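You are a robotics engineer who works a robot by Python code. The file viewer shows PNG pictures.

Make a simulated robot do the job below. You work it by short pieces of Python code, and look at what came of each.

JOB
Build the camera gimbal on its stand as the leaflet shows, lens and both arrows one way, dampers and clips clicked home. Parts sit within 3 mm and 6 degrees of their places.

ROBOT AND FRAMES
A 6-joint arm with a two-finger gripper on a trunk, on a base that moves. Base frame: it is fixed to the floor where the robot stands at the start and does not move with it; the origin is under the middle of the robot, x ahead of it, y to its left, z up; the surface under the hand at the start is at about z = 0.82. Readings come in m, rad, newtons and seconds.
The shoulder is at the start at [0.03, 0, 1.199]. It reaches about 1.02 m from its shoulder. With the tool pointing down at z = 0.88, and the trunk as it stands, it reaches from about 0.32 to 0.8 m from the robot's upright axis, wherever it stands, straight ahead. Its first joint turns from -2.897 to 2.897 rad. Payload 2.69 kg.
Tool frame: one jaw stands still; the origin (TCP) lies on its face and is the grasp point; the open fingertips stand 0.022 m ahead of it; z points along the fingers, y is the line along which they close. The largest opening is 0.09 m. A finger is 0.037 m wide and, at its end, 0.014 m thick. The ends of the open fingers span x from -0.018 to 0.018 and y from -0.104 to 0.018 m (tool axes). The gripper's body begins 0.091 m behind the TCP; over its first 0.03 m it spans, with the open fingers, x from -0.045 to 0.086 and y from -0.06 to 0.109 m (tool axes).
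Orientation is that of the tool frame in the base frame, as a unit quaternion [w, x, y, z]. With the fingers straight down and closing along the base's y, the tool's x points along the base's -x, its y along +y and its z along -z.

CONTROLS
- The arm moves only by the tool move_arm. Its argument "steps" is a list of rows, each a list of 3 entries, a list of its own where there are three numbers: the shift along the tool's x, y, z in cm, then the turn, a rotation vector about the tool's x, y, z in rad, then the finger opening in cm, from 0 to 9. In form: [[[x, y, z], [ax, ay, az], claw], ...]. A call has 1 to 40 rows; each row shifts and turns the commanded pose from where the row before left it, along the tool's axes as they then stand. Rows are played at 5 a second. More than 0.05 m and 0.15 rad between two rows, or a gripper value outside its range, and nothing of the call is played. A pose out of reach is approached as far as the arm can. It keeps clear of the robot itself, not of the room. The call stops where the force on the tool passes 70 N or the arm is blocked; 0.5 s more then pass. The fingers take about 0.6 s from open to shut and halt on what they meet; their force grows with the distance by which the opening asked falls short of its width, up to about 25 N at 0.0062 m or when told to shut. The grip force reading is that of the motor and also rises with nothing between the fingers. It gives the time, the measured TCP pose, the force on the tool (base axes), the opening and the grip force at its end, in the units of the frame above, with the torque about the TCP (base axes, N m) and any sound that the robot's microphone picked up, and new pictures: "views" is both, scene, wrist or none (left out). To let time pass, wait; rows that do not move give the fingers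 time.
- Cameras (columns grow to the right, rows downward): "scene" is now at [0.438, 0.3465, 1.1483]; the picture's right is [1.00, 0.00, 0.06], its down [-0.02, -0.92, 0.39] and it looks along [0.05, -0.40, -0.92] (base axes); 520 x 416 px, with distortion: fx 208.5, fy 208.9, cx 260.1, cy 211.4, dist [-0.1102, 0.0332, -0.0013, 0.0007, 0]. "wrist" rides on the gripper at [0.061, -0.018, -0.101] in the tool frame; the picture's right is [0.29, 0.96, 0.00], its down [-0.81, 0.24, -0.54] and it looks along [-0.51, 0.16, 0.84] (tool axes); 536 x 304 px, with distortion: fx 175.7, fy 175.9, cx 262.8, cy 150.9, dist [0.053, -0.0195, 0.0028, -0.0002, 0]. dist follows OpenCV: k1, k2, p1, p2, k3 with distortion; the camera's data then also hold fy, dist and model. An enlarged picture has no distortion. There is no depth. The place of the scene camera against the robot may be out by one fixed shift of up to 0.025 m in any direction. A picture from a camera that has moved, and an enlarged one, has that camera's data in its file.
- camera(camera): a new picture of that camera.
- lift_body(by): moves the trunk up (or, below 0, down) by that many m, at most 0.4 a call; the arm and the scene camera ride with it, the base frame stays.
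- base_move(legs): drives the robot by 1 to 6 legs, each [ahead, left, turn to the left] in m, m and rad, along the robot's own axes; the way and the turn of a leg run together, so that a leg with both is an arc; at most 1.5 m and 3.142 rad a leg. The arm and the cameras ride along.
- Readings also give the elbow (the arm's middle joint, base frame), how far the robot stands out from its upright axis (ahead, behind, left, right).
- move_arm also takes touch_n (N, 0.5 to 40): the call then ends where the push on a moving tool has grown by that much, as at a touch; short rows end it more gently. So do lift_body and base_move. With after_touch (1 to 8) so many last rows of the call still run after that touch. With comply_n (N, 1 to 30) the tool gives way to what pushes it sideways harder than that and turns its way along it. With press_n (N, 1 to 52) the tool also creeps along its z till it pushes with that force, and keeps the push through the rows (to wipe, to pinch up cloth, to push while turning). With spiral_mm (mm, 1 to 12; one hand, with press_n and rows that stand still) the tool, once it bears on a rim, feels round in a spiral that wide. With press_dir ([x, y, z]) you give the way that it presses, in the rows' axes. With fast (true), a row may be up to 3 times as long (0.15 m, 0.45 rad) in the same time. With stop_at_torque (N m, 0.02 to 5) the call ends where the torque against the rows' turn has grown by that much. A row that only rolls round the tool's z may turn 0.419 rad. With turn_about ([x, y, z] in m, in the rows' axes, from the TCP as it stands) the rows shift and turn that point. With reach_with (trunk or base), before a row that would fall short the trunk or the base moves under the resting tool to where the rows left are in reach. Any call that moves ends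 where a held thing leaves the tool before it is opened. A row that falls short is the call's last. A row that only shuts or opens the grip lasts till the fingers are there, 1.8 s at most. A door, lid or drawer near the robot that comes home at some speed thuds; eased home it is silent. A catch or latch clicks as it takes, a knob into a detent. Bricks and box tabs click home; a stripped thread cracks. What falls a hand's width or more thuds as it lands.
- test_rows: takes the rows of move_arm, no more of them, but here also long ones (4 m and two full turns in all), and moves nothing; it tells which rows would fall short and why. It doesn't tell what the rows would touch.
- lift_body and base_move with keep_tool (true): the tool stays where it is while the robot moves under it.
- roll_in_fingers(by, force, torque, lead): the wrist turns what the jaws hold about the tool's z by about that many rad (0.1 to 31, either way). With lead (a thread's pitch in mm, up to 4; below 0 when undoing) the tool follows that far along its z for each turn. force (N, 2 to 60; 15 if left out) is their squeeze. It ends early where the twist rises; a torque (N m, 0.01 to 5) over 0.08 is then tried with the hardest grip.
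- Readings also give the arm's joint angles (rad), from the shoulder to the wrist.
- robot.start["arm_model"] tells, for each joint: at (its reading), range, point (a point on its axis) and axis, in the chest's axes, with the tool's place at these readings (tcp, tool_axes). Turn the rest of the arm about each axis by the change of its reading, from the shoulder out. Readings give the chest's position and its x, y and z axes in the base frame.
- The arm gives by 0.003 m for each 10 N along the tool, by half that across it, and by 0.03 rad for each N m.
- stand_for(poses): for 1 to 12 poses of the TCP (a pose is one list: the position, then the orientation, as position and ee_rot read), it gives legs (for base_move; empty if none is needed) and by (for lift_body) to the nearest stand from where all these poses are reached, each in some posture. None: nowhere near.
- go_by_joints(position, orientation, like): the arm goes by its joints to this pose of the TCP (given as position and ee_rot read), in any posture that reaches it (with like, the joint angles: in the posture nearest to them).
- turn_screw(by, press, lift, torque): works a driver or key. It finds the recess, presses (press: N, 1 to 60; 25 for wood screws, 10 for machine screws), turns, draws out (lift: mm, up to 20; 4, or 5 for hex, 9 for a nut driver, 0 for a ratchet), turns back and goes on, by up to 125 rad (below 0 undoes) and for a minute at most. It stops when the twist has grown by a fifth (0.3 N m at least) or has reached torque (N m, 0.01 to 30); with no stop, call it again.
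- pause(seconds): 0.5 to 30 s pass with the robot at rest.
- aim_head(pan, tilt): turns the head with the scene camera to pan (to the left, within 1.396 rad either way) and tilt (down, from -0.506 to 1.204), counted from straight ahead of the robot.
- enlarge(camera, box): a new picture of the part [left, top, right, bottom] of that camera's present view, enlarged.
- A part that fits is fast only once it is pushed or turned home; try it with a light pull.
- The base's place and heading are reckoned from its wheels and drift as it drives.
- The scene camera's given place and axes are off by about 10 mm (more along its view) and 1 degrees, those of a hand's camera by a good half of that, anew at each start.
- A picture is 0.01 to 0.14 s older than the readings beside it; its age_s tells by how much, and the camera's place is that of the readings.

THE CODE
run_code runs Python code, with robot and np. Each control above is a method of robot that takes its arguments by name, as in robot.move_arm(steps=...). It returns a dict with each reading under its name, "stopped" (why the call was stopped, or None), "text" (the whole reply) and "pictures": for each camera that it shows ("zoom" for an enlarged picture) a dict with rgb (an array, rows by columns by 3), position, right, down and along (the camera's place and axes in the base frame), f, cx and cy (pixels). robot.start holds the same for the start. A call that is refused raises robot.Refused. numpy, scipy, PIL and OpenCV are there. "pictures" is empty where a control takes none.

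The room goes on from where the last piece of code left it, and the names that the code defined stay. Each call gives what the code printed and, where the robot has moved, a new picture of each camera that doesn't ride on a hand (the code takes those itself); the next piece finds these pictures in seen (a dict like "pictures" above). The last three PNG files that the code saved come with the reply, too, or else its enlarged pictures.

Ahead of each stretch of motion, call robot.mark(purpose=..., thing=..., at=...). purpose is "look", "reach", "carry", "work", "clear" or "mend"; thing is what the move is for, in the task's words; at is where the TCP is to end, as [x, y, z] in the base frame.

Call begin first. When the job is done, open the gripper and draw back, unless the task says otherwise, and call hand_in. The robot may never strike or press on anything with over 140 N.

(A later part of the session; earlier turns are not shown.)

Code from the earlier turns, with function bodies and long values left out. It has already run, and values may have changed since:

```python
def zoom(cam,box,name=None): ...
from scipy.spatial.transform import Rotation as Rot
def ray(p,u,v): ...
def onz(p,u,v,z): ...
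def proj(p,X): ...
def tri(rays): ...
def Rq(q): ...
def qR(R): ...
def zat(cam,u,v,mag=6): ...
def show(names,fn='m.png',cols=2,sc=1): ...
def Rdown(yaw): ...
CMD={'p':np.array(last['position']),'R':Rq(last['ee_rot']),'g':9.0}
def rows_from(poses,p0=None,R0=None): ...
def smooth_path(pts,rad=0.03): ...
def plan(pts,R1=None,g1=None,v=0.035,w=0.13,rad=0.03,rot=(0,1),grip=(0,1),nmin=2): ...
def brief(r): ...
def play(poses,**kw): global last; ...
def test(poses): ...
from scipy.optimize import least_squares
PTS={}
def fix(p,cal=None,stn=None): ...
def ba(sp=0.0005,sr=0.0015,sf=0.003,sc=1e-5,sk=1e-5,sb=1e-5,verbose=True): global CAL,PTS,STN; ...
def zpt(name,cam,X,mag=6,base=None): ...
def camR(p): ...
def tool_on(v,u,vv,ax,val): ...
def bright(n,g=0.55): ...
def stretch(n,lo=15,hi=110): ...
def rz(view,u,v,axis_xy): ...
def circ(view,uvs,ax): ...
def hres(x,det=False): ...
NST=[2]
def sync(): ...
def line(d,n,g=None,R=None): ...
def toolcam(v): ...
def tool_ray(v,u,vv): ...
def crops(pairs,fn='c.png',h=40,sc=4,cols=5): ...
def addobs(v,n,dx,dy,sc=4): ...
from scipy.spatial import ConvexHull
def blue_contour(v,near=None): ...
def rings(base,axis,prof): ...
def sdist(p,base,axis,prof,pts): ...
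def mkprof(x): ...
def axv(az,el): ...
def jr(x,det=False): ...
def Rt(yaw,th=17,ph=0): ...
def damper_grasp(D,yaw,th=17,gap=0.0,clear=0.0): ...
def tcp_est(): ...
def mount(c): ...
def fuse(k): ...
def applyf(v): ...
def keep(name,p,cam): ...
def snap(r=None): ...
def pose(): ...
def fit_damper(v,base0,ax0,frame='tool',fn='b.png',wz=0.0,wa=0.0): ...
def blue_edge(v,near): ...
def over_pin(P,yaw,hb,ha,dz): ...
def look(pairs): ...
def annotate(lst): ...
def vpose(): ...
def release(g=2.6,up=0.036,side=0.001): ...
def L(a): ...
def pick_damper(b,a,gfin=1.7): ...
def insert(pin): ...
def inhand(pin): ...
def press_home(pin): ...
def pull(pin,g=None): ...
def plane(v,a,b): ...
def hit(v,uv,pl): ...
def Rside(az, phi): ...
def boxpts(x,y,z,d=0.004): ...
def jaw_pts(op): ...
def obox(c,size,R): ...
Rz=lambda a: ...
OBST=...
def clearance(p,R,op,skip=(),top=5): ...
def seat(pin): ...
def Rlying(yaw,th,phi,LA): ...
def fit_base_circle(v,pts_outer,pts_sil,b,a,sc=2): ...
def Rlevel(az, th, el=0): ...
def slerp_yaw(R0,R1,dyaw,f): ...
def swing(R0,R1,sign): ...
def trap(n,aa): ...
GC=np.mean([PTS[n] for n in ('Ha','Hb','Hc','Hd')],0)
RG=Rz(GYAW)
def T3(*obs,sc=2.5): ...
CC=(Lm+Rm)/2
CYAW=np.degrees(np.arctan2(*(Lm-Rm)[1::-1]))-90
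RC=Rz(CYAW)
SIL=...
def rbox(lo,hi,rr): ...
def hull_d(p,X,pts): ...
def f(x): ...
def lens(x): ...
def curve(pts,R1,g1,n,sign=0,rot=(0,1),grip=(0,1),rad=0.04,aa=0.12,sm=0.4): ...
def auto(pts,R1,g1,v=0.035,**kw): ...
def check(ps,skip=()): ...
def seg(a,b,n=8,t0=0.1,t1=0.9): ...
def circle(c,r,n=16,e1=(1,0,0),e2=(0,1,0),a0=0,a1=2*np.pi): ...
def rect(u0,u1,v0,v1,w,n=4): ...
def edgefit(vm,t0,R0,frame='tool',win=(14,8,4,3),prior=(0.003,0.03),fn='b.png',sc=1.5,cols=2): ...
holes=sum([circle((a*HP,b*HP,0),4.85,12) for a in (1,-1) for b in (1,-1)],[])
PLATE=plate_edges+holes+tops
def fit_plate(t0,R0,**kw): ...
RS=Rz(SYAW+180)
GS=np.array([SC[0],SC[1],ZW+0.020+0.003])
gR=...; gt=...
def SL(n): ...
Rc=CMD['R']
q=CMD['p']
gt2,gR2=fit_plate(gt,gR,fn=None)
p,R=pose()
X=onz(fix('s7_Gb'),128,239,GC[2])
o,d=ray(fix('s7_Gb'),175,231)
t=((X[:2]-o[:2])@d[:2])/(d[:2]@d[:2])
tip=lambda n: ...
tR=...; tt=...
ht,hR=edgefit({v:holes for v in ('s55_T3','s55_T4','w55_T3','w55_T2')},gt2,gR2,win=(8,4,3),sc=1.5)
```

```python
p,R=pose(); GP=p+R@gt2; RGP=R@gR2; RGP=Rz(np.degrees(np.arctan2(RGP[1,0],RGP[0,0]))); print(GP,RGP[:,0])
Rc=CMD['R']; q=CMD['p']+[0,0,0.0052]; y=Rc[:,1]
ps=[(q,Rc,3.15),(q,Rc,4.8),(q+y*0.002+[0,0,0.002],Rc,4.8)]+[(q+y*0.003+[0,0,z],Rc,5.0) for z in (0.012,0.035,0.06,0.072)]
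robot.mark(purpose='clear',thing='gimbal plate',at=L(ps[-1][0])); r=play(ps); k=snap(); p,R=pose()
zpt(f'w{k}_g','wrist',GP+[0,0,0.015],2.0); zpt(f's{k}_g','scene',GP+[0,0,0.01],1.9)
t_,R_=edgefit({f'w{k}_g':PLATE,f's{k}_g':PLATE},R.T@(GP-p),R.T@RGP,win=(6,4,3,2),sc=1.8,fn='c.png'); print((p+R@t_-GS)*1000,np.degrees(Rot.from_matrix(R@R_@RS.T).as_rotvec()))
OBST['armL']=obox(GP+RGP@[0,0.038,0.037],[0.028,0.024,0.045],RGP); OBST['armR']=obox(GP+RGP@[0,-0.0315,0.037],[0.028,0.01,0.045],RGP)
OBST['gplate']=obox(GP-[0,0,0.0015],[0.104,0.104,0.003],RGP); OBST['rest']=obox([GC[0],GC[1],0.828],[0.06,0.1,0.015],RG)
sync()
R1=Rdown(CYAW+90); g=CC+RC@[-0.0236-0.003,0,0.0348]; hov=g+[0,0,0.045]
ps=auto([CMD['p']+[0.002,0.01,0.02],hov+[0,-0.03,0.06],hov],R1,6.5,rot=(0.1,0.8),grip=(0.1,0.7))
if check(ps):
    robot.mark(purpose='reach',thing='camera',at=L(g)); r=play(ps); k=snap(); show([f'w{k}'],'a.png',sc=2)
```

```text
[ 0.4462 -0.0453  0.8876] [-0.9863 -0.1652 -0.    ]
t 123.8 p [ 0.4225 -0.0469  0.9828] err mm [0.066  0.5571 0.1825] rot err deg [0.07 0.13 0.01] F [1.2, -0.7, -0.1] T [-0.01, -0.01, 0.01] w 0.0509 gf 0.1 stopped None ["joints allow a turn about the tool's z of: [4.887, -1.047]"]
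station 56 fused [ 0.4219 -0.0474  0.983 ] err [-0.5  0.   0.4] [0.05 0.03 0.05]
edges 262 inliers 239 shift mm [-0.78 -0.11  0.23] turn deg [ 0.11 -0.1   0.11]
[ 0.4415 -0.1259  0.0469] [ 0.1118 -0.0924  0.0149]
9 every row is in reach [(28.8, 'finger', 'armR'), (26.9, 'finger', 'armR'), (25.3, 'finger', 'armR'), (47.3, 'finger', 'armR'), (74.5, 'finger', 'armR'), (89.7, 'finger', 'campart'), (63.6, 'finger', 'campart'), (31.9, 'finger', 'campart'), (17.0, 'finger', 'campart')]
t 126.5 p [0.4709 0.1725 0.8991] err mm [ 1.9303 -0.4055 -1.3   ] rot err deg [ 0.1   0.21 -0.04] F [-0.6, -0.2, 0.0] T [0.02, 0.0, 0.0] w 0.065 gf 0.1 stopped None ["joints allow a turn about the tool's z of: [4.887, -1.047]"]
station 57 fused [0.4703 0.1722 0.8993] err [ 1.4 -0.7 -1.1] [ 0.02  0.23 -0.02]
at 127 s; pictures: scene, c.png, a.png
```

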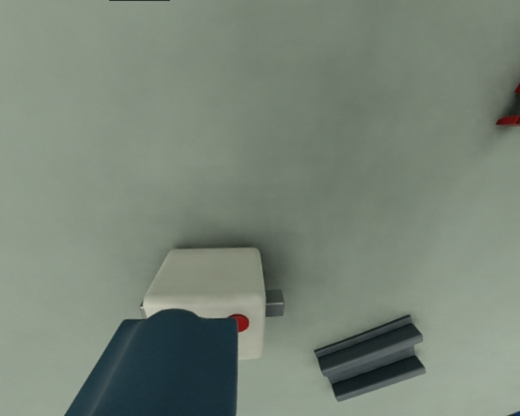

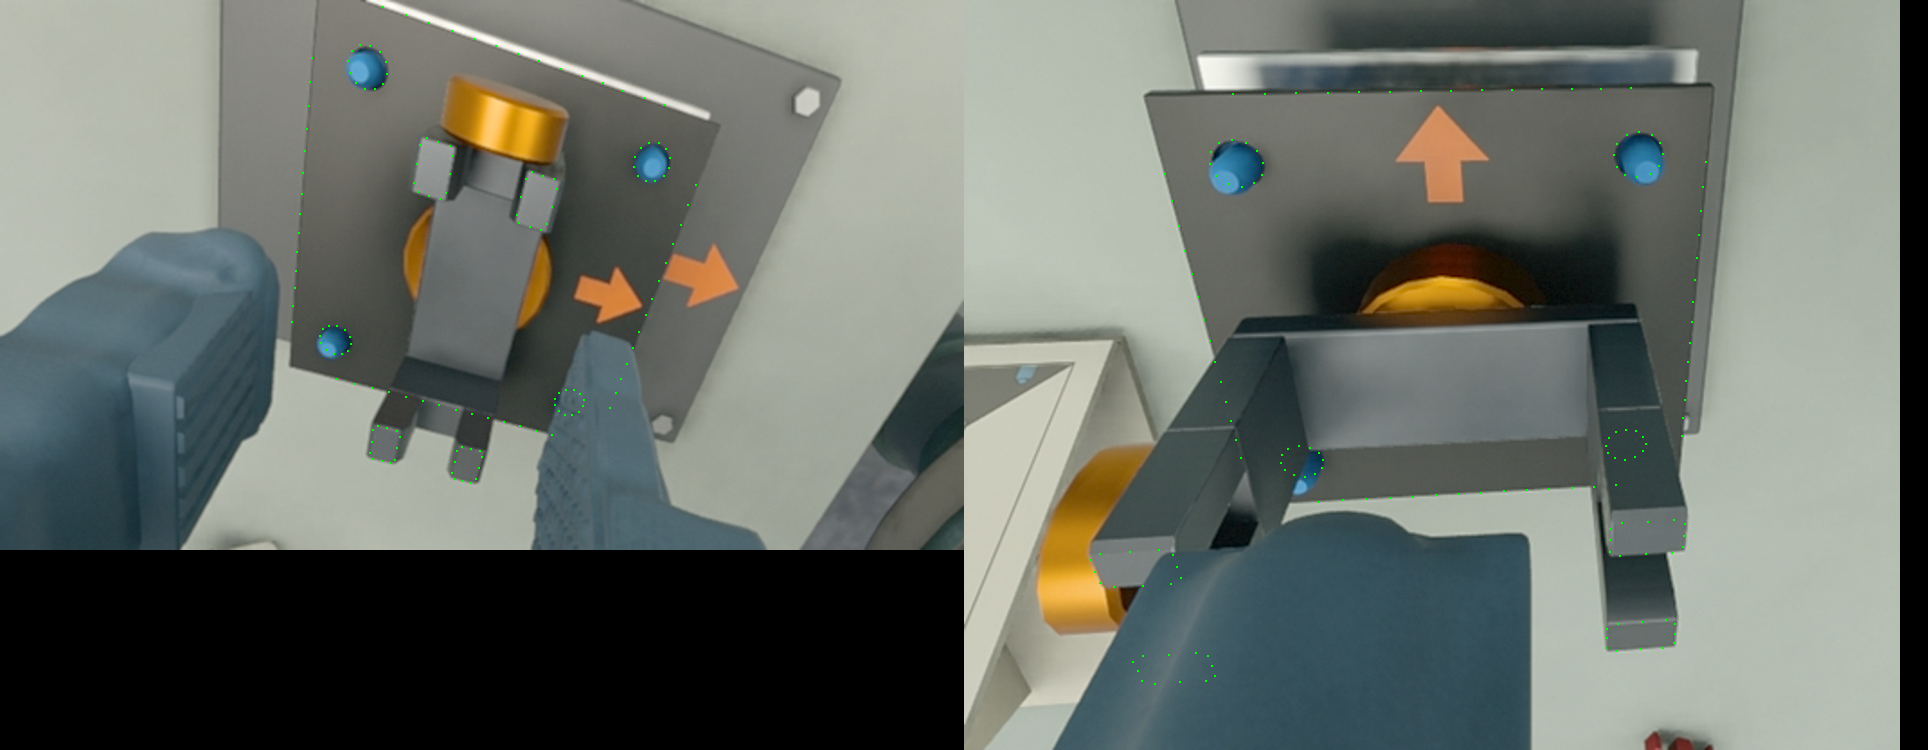

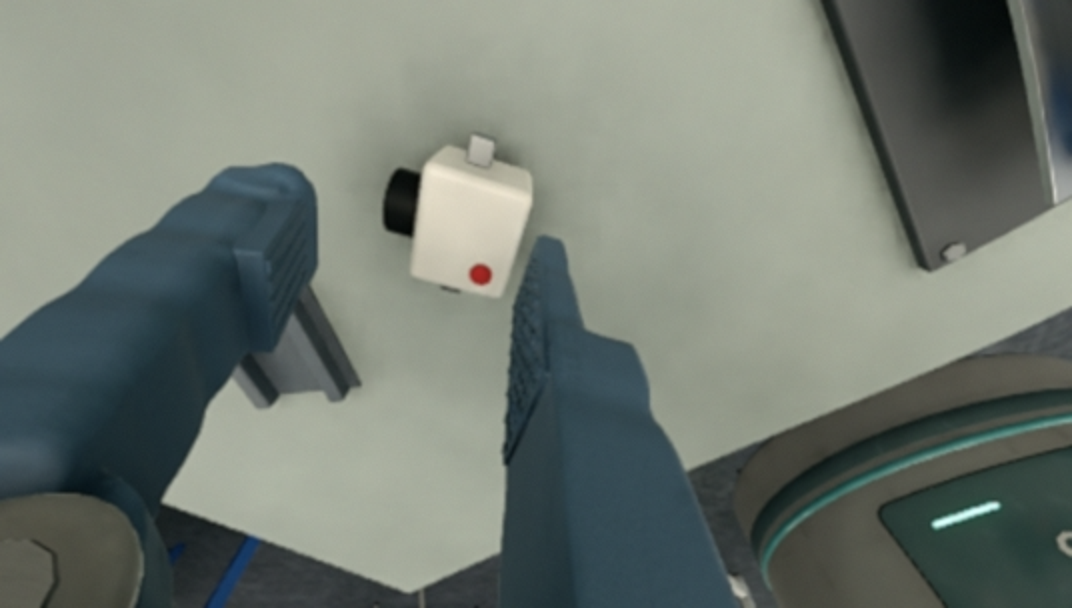

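```python
bt=RC.T@(PTS['btn']-CC)*1000; print(bt)
def pinm(sg): return seg((-4.6,sg*25.6,24.4),(-4.6,sg*35.4,24.4),5)+seg((4.6,sg*25.6,24.4),(4.6,sg*35.4,24.4),5)+seg((-4.6,sg*35.5,24.4),(4.6,sg*35.5,24.4),5)
def sil_model(p,t,R_,X,n=60):
    H=ConvexHull(proj(p,X@R_.T+t)); V=X[H.vertices]*1000; out=[]
    for a_,b_ in zip(V,np.roll(V,-1,0)):
        l=np.linalg.norm(a_-b_)
        if l>6: out+=seg(a_,b_,int(l/4))
    return out
BODY=rbox([-23.6,-24.9,0],[17.8,24.9,39.1],2.0)
def fit_cam(t0,R0,wv,sv,**kw):
    vm={v:pinm(1)+pinm(-1)+circle(bt,4.6,16)+sil_model(toolcam(v),t0,R0,BODY) for v in (wv,sv)}
    t,R_=edgefit(vm,t0,R0,win=(12,6,4,3),sc=1.8,**kw); print((t*1000).round(2),np.degrees(Rot.from_matrix(R_).as_euler('ZYX')).round(2)); return t,R_
k=NST[0]; p,R=pose()
zpt(f'w{k}_g','wrist',CC+[0,0,0.027],3.2); zpt(f's{k}_g','scene',CC+[0,0,0.02],3)
ct,cR=fit_cam(R.T@(CC-p),R.T@RC,f'w{k}_g',f's{k}_g')
```

```text
[-12.0758  12.9748  41.1885]
edges 161 inliers 114 shift mm [-0.11 -1.94  0.06] turn deg [2.05 0.   0.13]
[ -1.29 -28.16  78.65] [-89.9    2.21 179.83]
at 127 s; pictures: b.png
```

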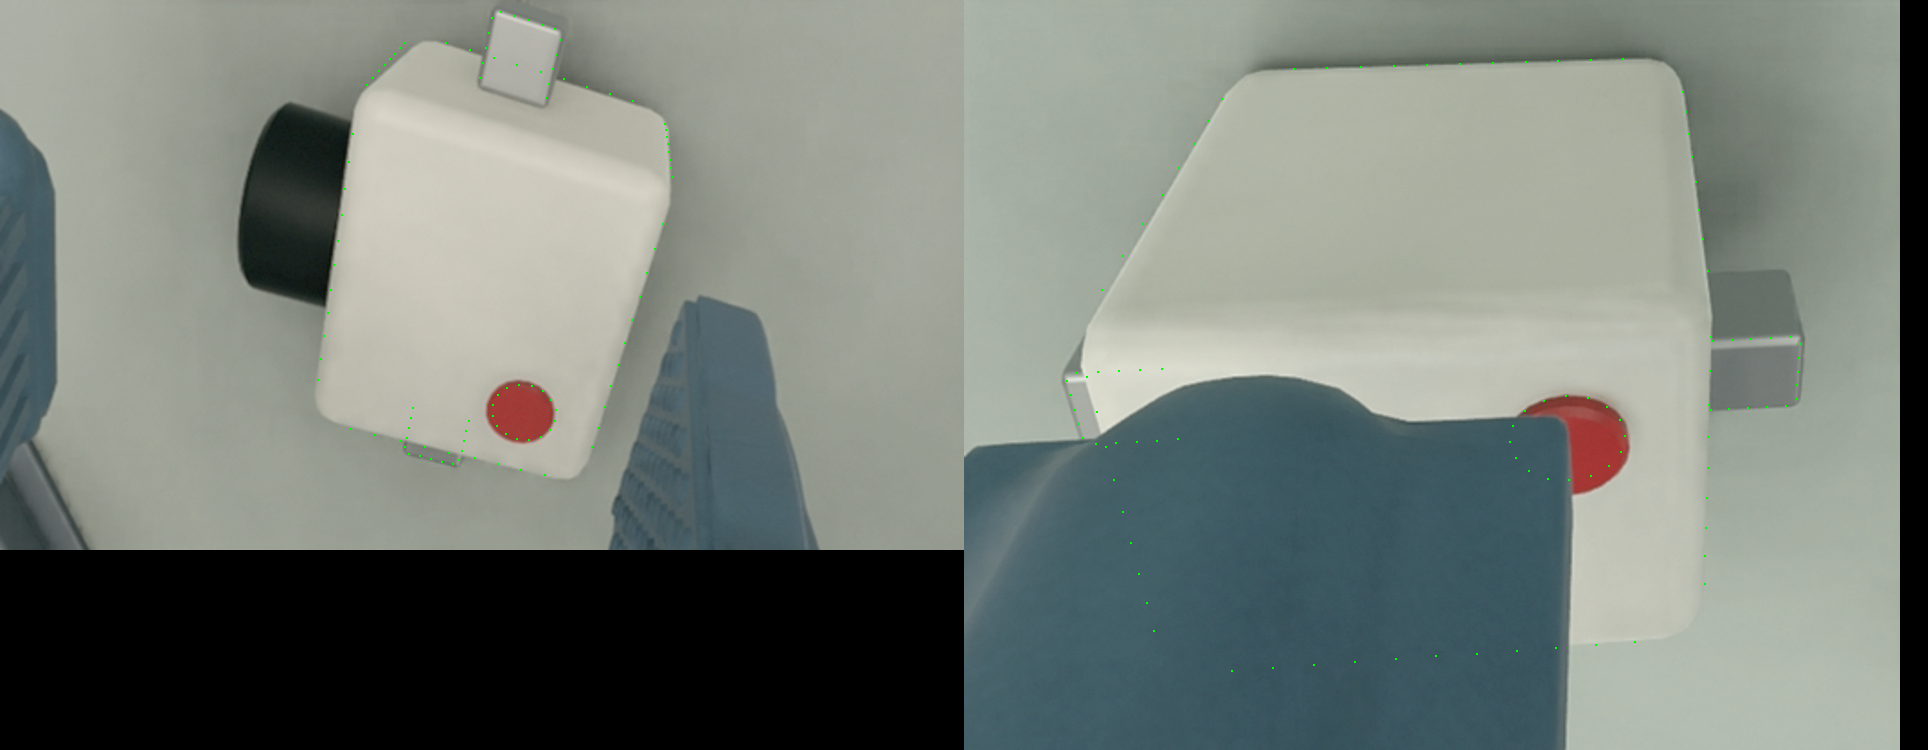

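```python
S2={'w57_g':[(390,61),(460,48),(610,93),(668,155),(640,294),(600,428),(520,467),(360,432),(325,330),(346,170)],
    's57_g':[(1350-964,68),(1600-964,60),(1695-964,175),(1706-964,480),(1620-964,641),(1170-964,188),(1120-964,272)]}
PP={'w57_g':[((-4.4,-35.3,24.4),(560,31)),((4.4,-35.3,24.4),(498,10))],'s57_g':[((-4.4,35.3,24.4),(1801-964,341)),((4.4,35.3,24.4),(1798-964,404)),((-4.4,-35.3,24.4),(1066-964,378))]}
def f(x):
    B=rbox([x[0],-x[1],0],[x[2],x[1],x[3]],x[4]); t=R.T@(CC-p)+x[5:8]/1000; Q=R.T@RC
    return np.concatenate([hull_d(fix(v),CC+B@RC.T,np.array(o)/2.5) for v,o in SIL.items()]+[hull_d(toolcam(v),t+B@Q.T,np.array(o)/1.8) for v,o in S2.items()]+[proj(toolcam(v),t+Q@np.array(X)/1000)-np.array(uv)/1.8 for v,o in PP.items() for X,uv in o])
s=least_squares(f,[-23.6,24.9,17.8,39.1,2.5,0.1,-1,0.1],loss='soft_l1'); print(s.x.round(2),np.std(s.fun))
x=s.x; BODY=rbox([x[0],-x[1],0],[x[2],x[1],x[3]],x[4]); UB=x[0]/1000
def fit_cam(t0,R0,wv,sv,**kw):
    vm={v:pinm(1)+pinm(-1)+circle(bt,5.1,16)+sil_model(toolcam(v),t0,R0,BODY) for v in (wv,sv)}
    t,R_=edgefit(vm,t0,R0,win=(8,5,3,2),sc=1.8,**kw); print((t*1000).round(2),np.degrees(Rot.from_matrix(R_).as_euler('ZYX')).round(2)); return t,R_
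ct,cR=fit_cam(R.T@(CC-p)+x[5:8]/1000,R.T@RC,'w57_g','s57_g',prior=(0.002,0.001))
```

```text
[-23.83  24.98  18.04  39.51   3.3   -0.07  -1.03  -0.03] 0.8974568208767338
edges 158 inliers 152 shift mm [-0.17  0.1  -0.06] turn deg [-0.   -0.34  0.  ]
[ -1.42 -27.14  78.49] [ -90.02    0.16 -179.83]
at 127 s; pictures: b.png
```

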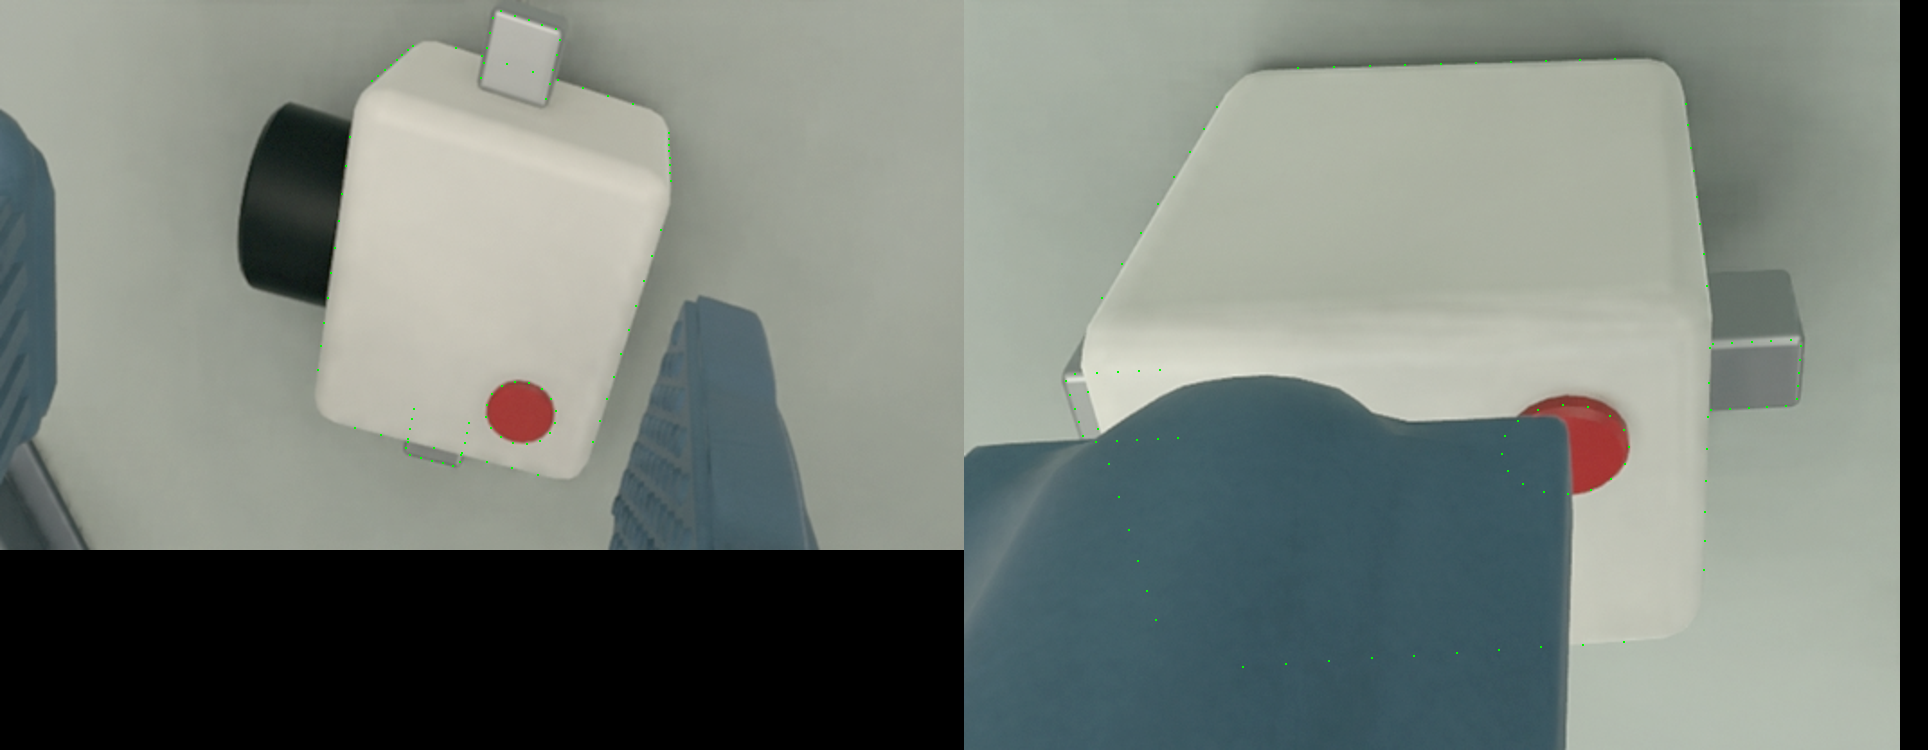

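```python
p,R=pose(); sync(); Rg=Rdown(CYAW+90); CCm=p+R@ct
q=CCm-Rg@[0,-0.0248,0.0340]
ps=plan([q+Rg[:,1]*0.0022+[0,0,0.025],q+Rg[:,1]*0.001],Rg,6.4,v=0.016,rad=0.01)+[(q,Rg,5.8),(q,Rg,5.4),(q,Rg,4.95),(q,Rg,4.95)]
r=play(ps)
if r['grip_force']>8:
    robot.mark(purpose='carry',thing='camera',at=[0.47,-0.04,0.948])
    r=play([(q+[0,0,z],Rg,4.95) for z in (0.002,0.006,0.008)])
k=snap()
keep(f'w{k}_g',zat('wrist',210,150,2.0),'wrist'); keep(f's{k}_g',zat('scene',200,345,2.4),'scene')
ct,cR=fit_cam(np.array([0,-0.0241,0.034]),cR,f'w{k}_g',f's{k}_g',prior=(0.002,0.01))
```

```text
t 129.5 p [0.4711 0.1734 0.8557] err mm [ 0.1993 -1.4443  1.0052] rot err deg [-0.1  -0.21 -0.04] F [0.0, -0.7, 1.6] T [-0.07, -0.03, -0.02] w 0.0552 gf 23.6 stopped None ['mean force: [0.15, -0.06, 0.64]', "joints allow a turn about the tool's z of: [4.887, -1.047]"]
t 130.6 p [0.47   0.1759 0.8612] err mm [-0.9007  1.0557 -1.4948] rot err deg [-0.1  -0.21 -0.04] F [0.5, -0.2, -0.5] T [-0.02, 0.02, 0.0] w 0.0552 gf 23.7 stopped None ["joints allow a turn about the tool's z of: [4.887, -1.047]"]
station 58 fused [0.4701 0.1755 0.8624] err [-0.8  0.7 -0.3] [-0.11 -0.19  0.  ]
edges 116 inliers 113 shift mm [-0.03 -0.45  0.87] turn deg [-0.04 -1.02  0.11]
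[ -0.03 -24.55  34.87] [ -89.91    0.12 -178.81]
at 131 s; pictures: scene, b.png
```

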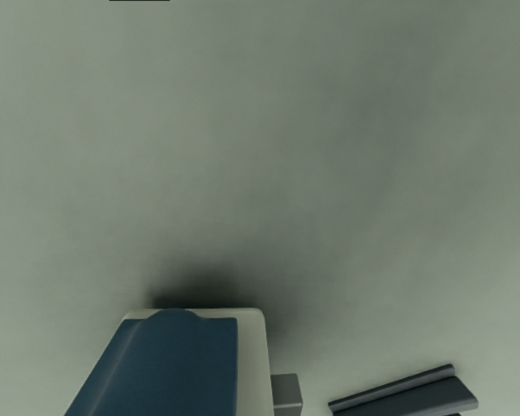

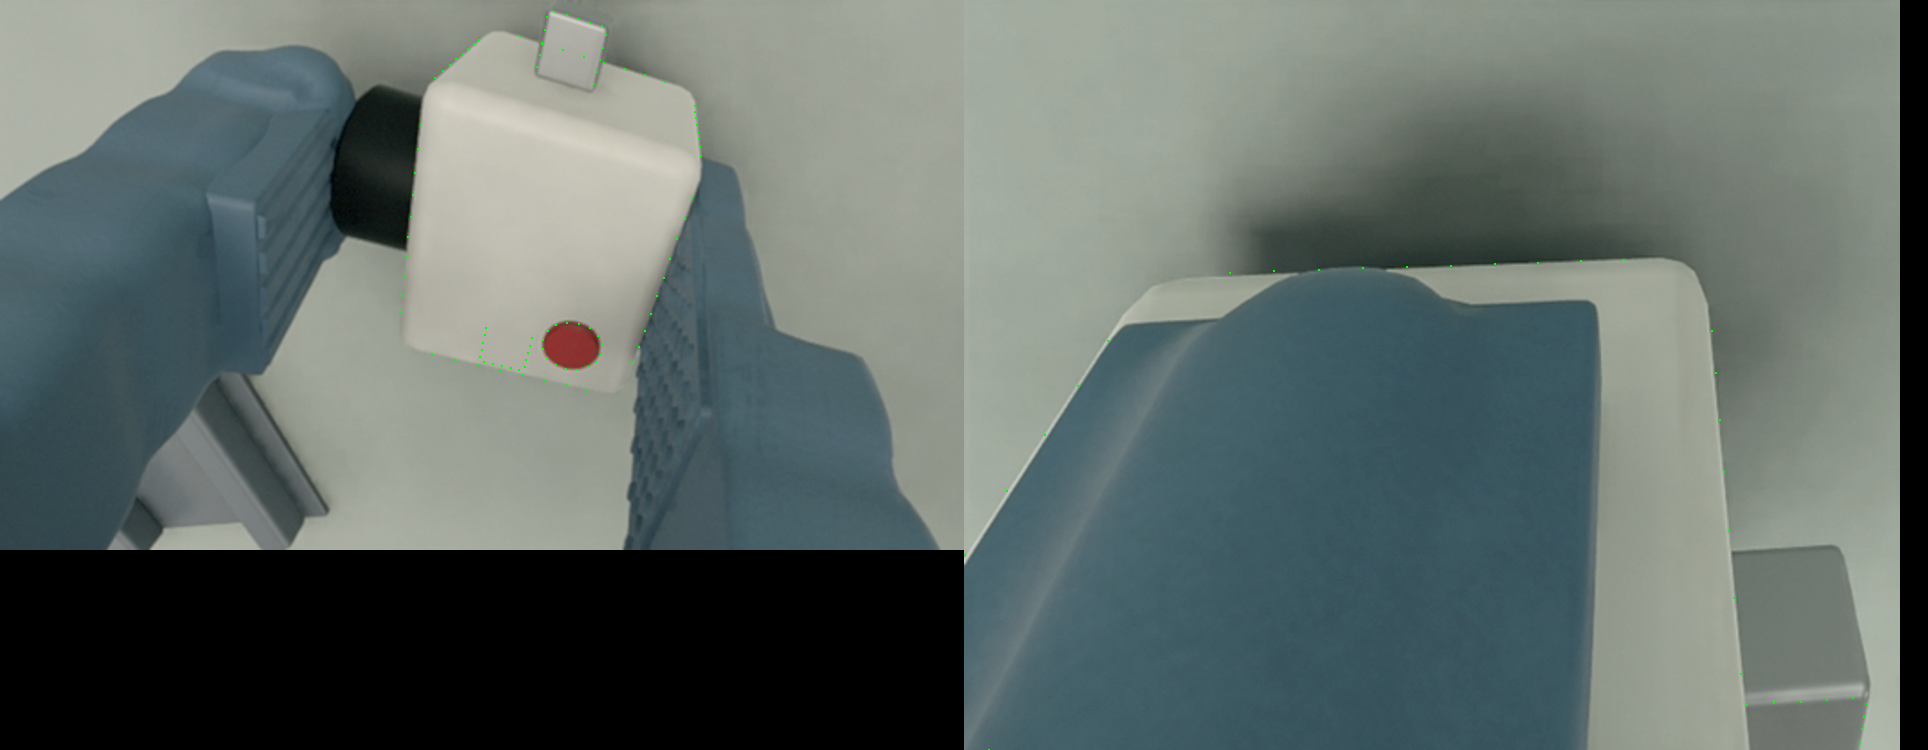

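```python
sync(); del OBST['campart']
GP=GS+[0.0004,-0.0003,0.0001]; RGP=RS
CS=GP+[0,0,0.0262]
cRn=Rot.from_euler('ZYX',[-89.95,0,-179.3],degrees=True).as_matrix()
R1=RGP@cRn.T; tgt=CS+[0,0,0.041]-R1@ct
p=CMD['p']
ps=auto([[p[0],p[1]-0.01,0.97],tgt+[0,0.10,0.02],tgt+[0,0,0.02],tgt],R1,4.95,v=0.03,rot=(0.03,0.93),sign=1,sm=0.1,aa=0.07,rad=0.05)
if check(ps):
    robot.mark(purpose='carry',thing='camera',at=L(tgt-[0,0,0.041]))
    r=play(ps); k=snap()
    keep(f'w{k}_g',zat('wrist',225,125,1.7),'wrist'); keep(f's{k}_g',zat('scene',250,290,1.8),'scene')
    ct,cR=fit_cam(ct,cR,f'w{k}_g',f's{k}_g',prior=(0.002,0.01),fn='a.png'); p,R=pose()
    yt,yR=edgefit({f'w{k}_g':PLATE,f's{k}_g':PLATE},R.T@(GP-p),R.T@RGP,win=(8,4,3,2),sc=1.8,prior=(0.002,0.005))
    print('camera in yoke frame',(yR.T@(ct-yt)*1000).round(2),np.degrees(Rot.from_matrix(yR.T@cR).as_rotvec()).round(2))
```

```text
32 every row is in reach [(22.2, 'finger', 'table'), (29.5, 'finger', 'table'), (40.3, 'finger', 'table'), (51.3, 'finger', 'table'), (62.2, 'finger', 'table'), (73.1, 'finger', 'table'), (84.0, 'finger', 'table'), (94.8, 'finger', 'table'), (105.1, 'finger', 'table'), (114.7, 'finger', 'table'), (113.9, 'jaw', 'gplate'), (106.0, 'jaw', 'T1'), (98.1, 'jaw', 'armR'), (83.4, 'jaw', 'armR'), (69.9, 'jaw', 'armR'), (58.6, 'jaw', 'armR'), (50.4, 'jaw', 'armR'), (45.8, 'jaw', 'armR'), (43.6, 'jaw', 'armR'), (42.4, 'jaw', 'armR'), (43.1, 'jaw', 'armR'), (44.5, 'jaw', 'armR'), (45.6, 'jaw', 'armR'), (46.4, 'jaw', 'armR'), (45.9, 'finger', 'armR'), (43.5, 'finger', 'armR'), (42.4, 'finger', 'armR'), (42.2, 'finger', 'armR'), (41.6, 'finger', 'armR'), (33.7, 'finger', 'armL'), (27.4, 'finger', 'armL'), (25.4, 'finger', 'armL')]
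t 138.0 p [ 0.4701 -0.0413  0.9894] err mm [-0.3076 -0.2437 -0.1319] rot err deg [-0.11 -0.31  0.06] F [-0.3, -0.7, -1.1] T [-0.04, -0.01, -0.02] w 0.0552 gf 24.4 stopped None ["joints allow a turn about the tool's z of: [1.745, -4.189]"]
station 59 fused [ 0.4708 -0.0419  0.9894] err [ 0.3 -0.9 -0.1] [-0.06 -0.26  0.11]
edges 122 inliers 120 shift mm [ 0.19  0.03 -0.08] turn deg [-0.11  0.41 -0.17]
[  0.16 -24.52  34.79] [ -90.07    0.01 -179.22]
edges 181 inliers 171 shift mm [ 0.34 -1.42 -0.08] turn deg [ 0.06 -0.02 -0.02]
camera in yoke frame [-1.73  1.2  66.96] [0.16 0.3  0.22]
at 138 s; pictures: scene, a.png, b.png
```

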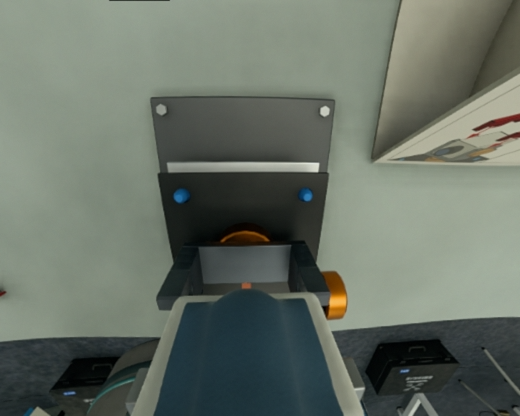

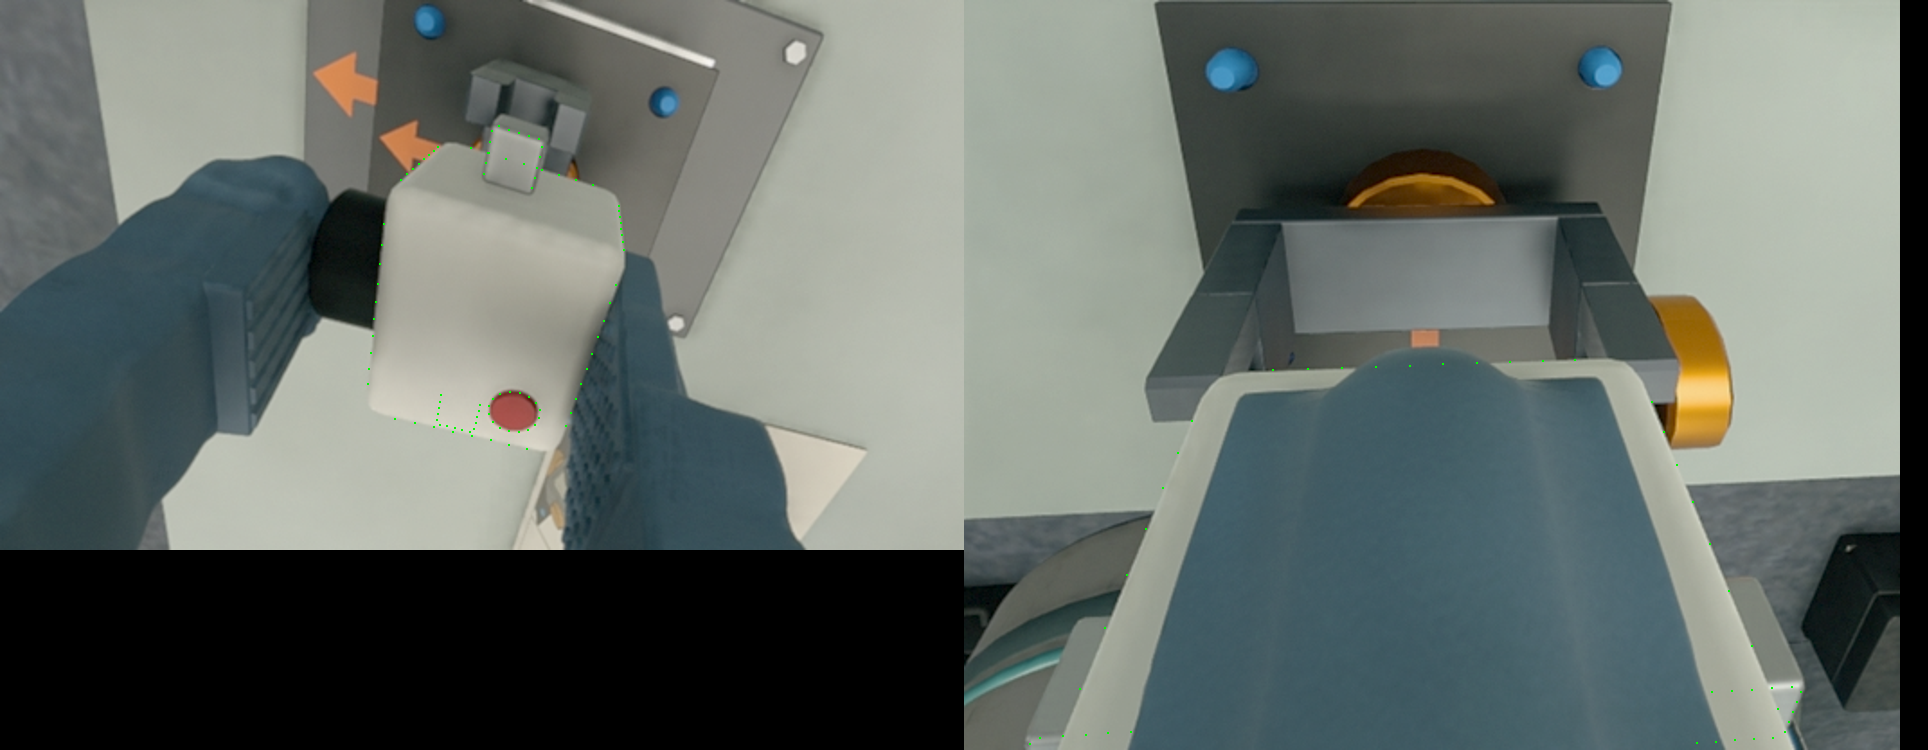

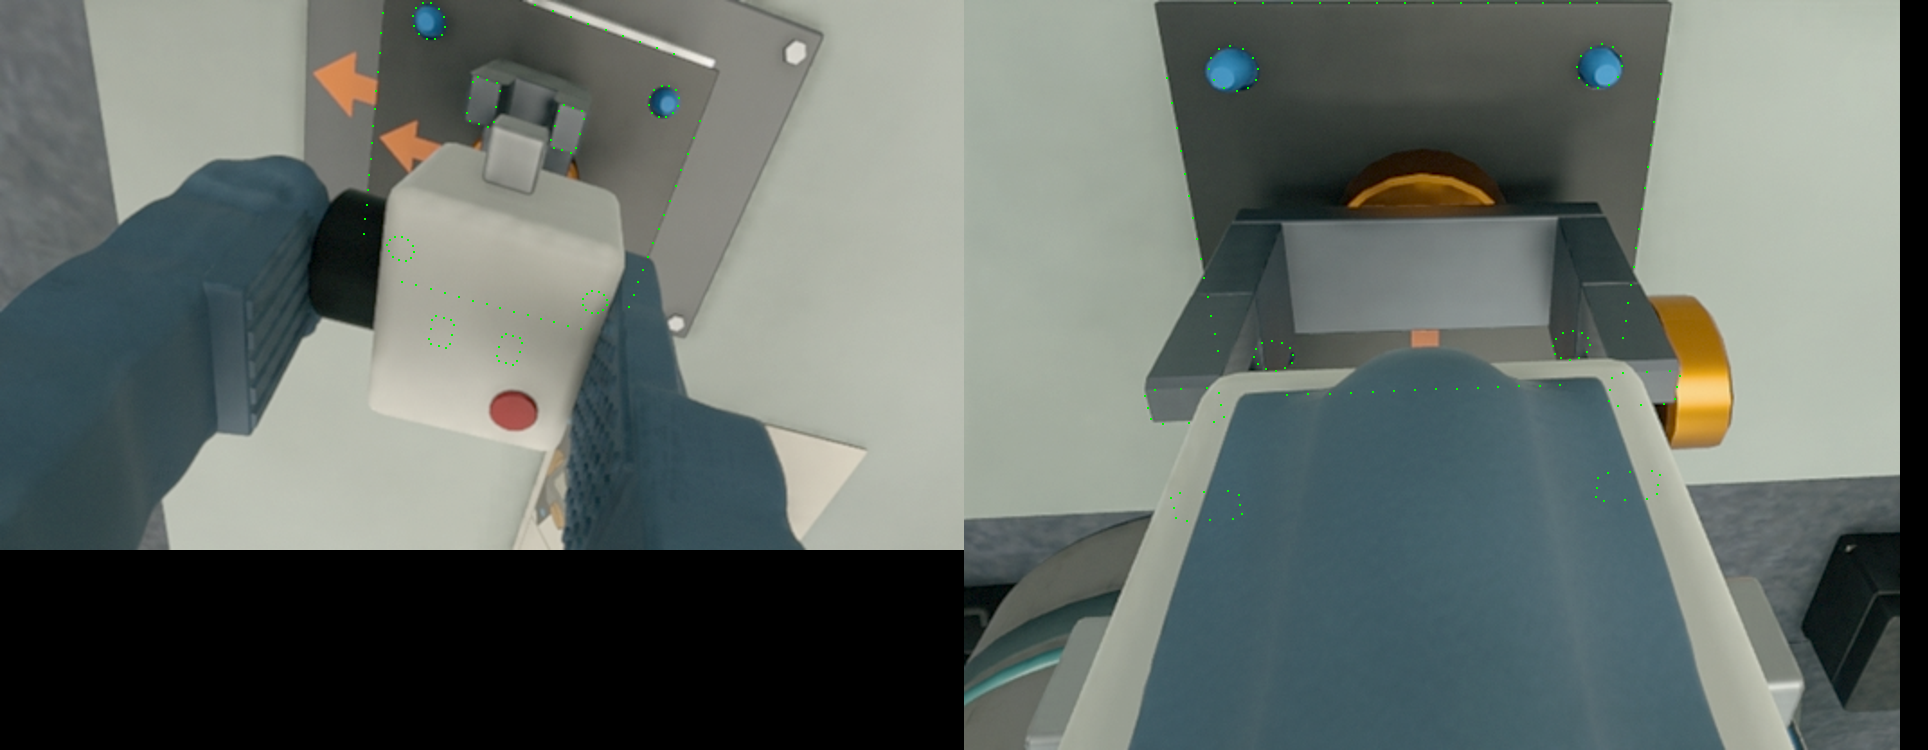

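```python
YK=sum([seg((a*13.7,b*v,22),(a*13.7,b*v,57),8) for a in (1,-1) for b in (1,-1) for v in (26.5,36.5)],[])
def cam_vs_yoke(GPm):
    global ct,cR,yt,yR
    k=snap(); keep(f'w{k}_g',zat('wrist',225,112,1.7),'wrist'); keep(f's{k}_g',zat('scene',250,290,1.6),'scene')
    ct,cR=fit_cam(ct,cR,f'w{k}_g',f's{k}_g',prior=(0.001,0.005),fn=None); p,R=pose()
    yt,yR=edgefit({f'w{k}_g':PLATE,f's{k}_g':PLATE+YK},R.T@(GPm-p),R.T@RGP,win=(8,4,3,2),sc=1.8,prior=(0.002,0.005))
    e=yR.T@(ct-yt); print('camera in yoke frame',(e*1000).round(2),np.degrees(Rot.from_matrix(yR.T@cR).as_rotvec()).round(2)); return e
p,R=pose(); GPm=p+R@yt; e=yR.T@(ct-yt)
q=CMD['p']-RGP@[e[0],e[1],0]; Rc=Rz(-0.2)@CMD['R']
r=play([(q-[0,0,z/1000],Rc,4.95) for z in (2,5,8.5,12,15.5,19)],touch_n=4); e=cam_vs_yoke(GPm)
```

```text
t 139.7 p [ 0.4691 -0.0399  0.9704] err mm [ 0.5984  0.2597 -0.1319] rot err deg [ 0.13 -0.21 -0.15] F [0.7, 0.0, -0.5] T [0.0, -0.01, 0.05] w 0.0552 gf 24.3 stopped None ["joints allow a turn about the tool's z of: [1.745, -4.189]"]
station 60 fused [ 0.469  -0.0401  0.9705] err [ 0.5  0.1 -0. ] [ 0.07 -0.2  -0.15]
edges 127 inliers 123 shift mm [0.   0.02 0.01] turn deg [-0.01  0.09 -0.04]
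[  0.16 -24.5   34.8 ] [ -90.12   -0.   -179.31]
edges 241 inliers 224 shift mm [ 0.46  0.42 -0.15] turn deg [-0.07  0.07 -0.05]
camera in yoke frame [ 0.01 -0.84 47.94] [ 0.03  0.13 -0.23]
at 140 s; pictures: scene, b.png
```

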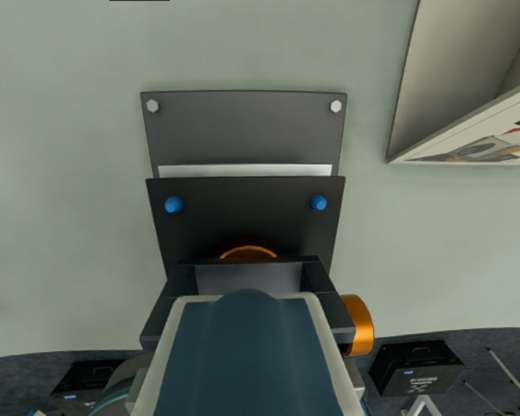

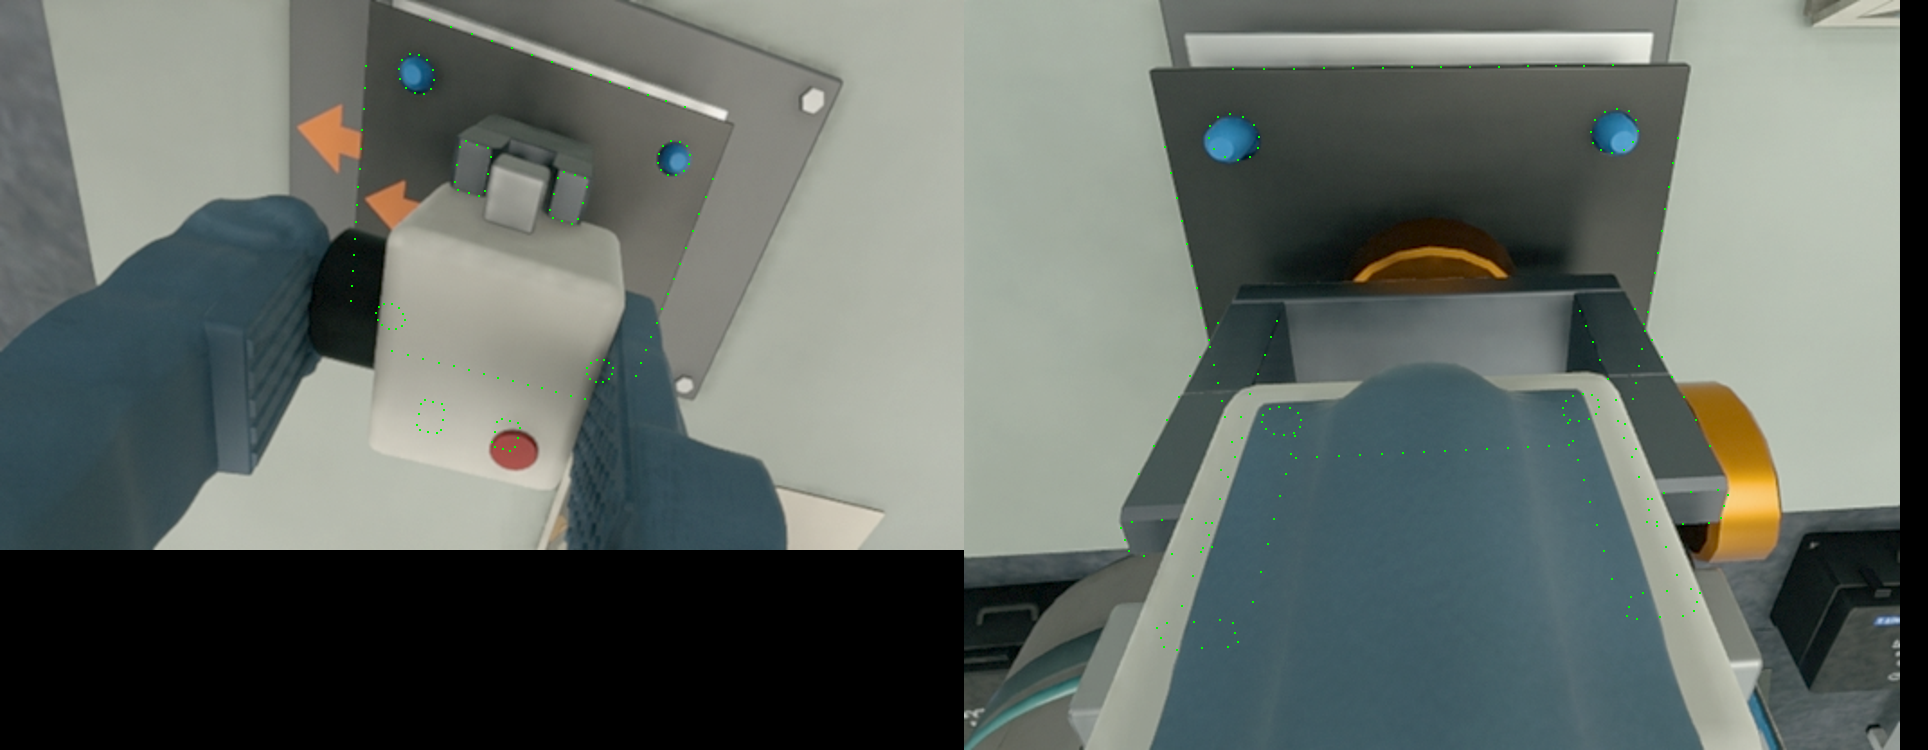

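```python
p,R=pose(); GPm=p+R@yt
q=CMD['p']-RGP@[0,e[1]*0.6,0]; Rc=CMD['R']
r=play([(q-[0,0,z/1000],Rc,4.95) for z in (2,4.5,7,9.5,12,14.5,17,19,20.3,21.3,22.1,22.8,23.4)],touch_n=4); e=cam_vs_yoke(GPm)
```

```text
t 142.5 p [ 0.4689 -0.0396  0.9471] err mm [ 0.316   1.0584 -0.0319] rot err deg [-0.21 -0.07 -0.15] F [0.1, 0.1, 2.2] T [-0.09, 0.03, 0.01] w 0.0552 gf 24.4 stopped None ["joints allow a turn about the tool's z of: [1.745, -4.189]"]
station 61 fused [ 0.4693 -0.0406  0.9483] err [0.7 0.1 1.1] [-0.17 -0.1  -0.16]
edges 116 inliers 113 shift mm [0.05 0.   0.06] turn deg [-0.03  0.06  0.1 ]
[  0.21 -24.49  34.86] [ -90.02   -0.03 -179.37]
edges 223 inliers 208 shift mm [0.13 0.01 0.44] turn deg [-0.02  0.02 -0.03]
camera in yoke frame [-0.04 -0.02 26.11] [ 0.14  0.08 -0.33]
at 143 s; pictures: scene, b.png
```

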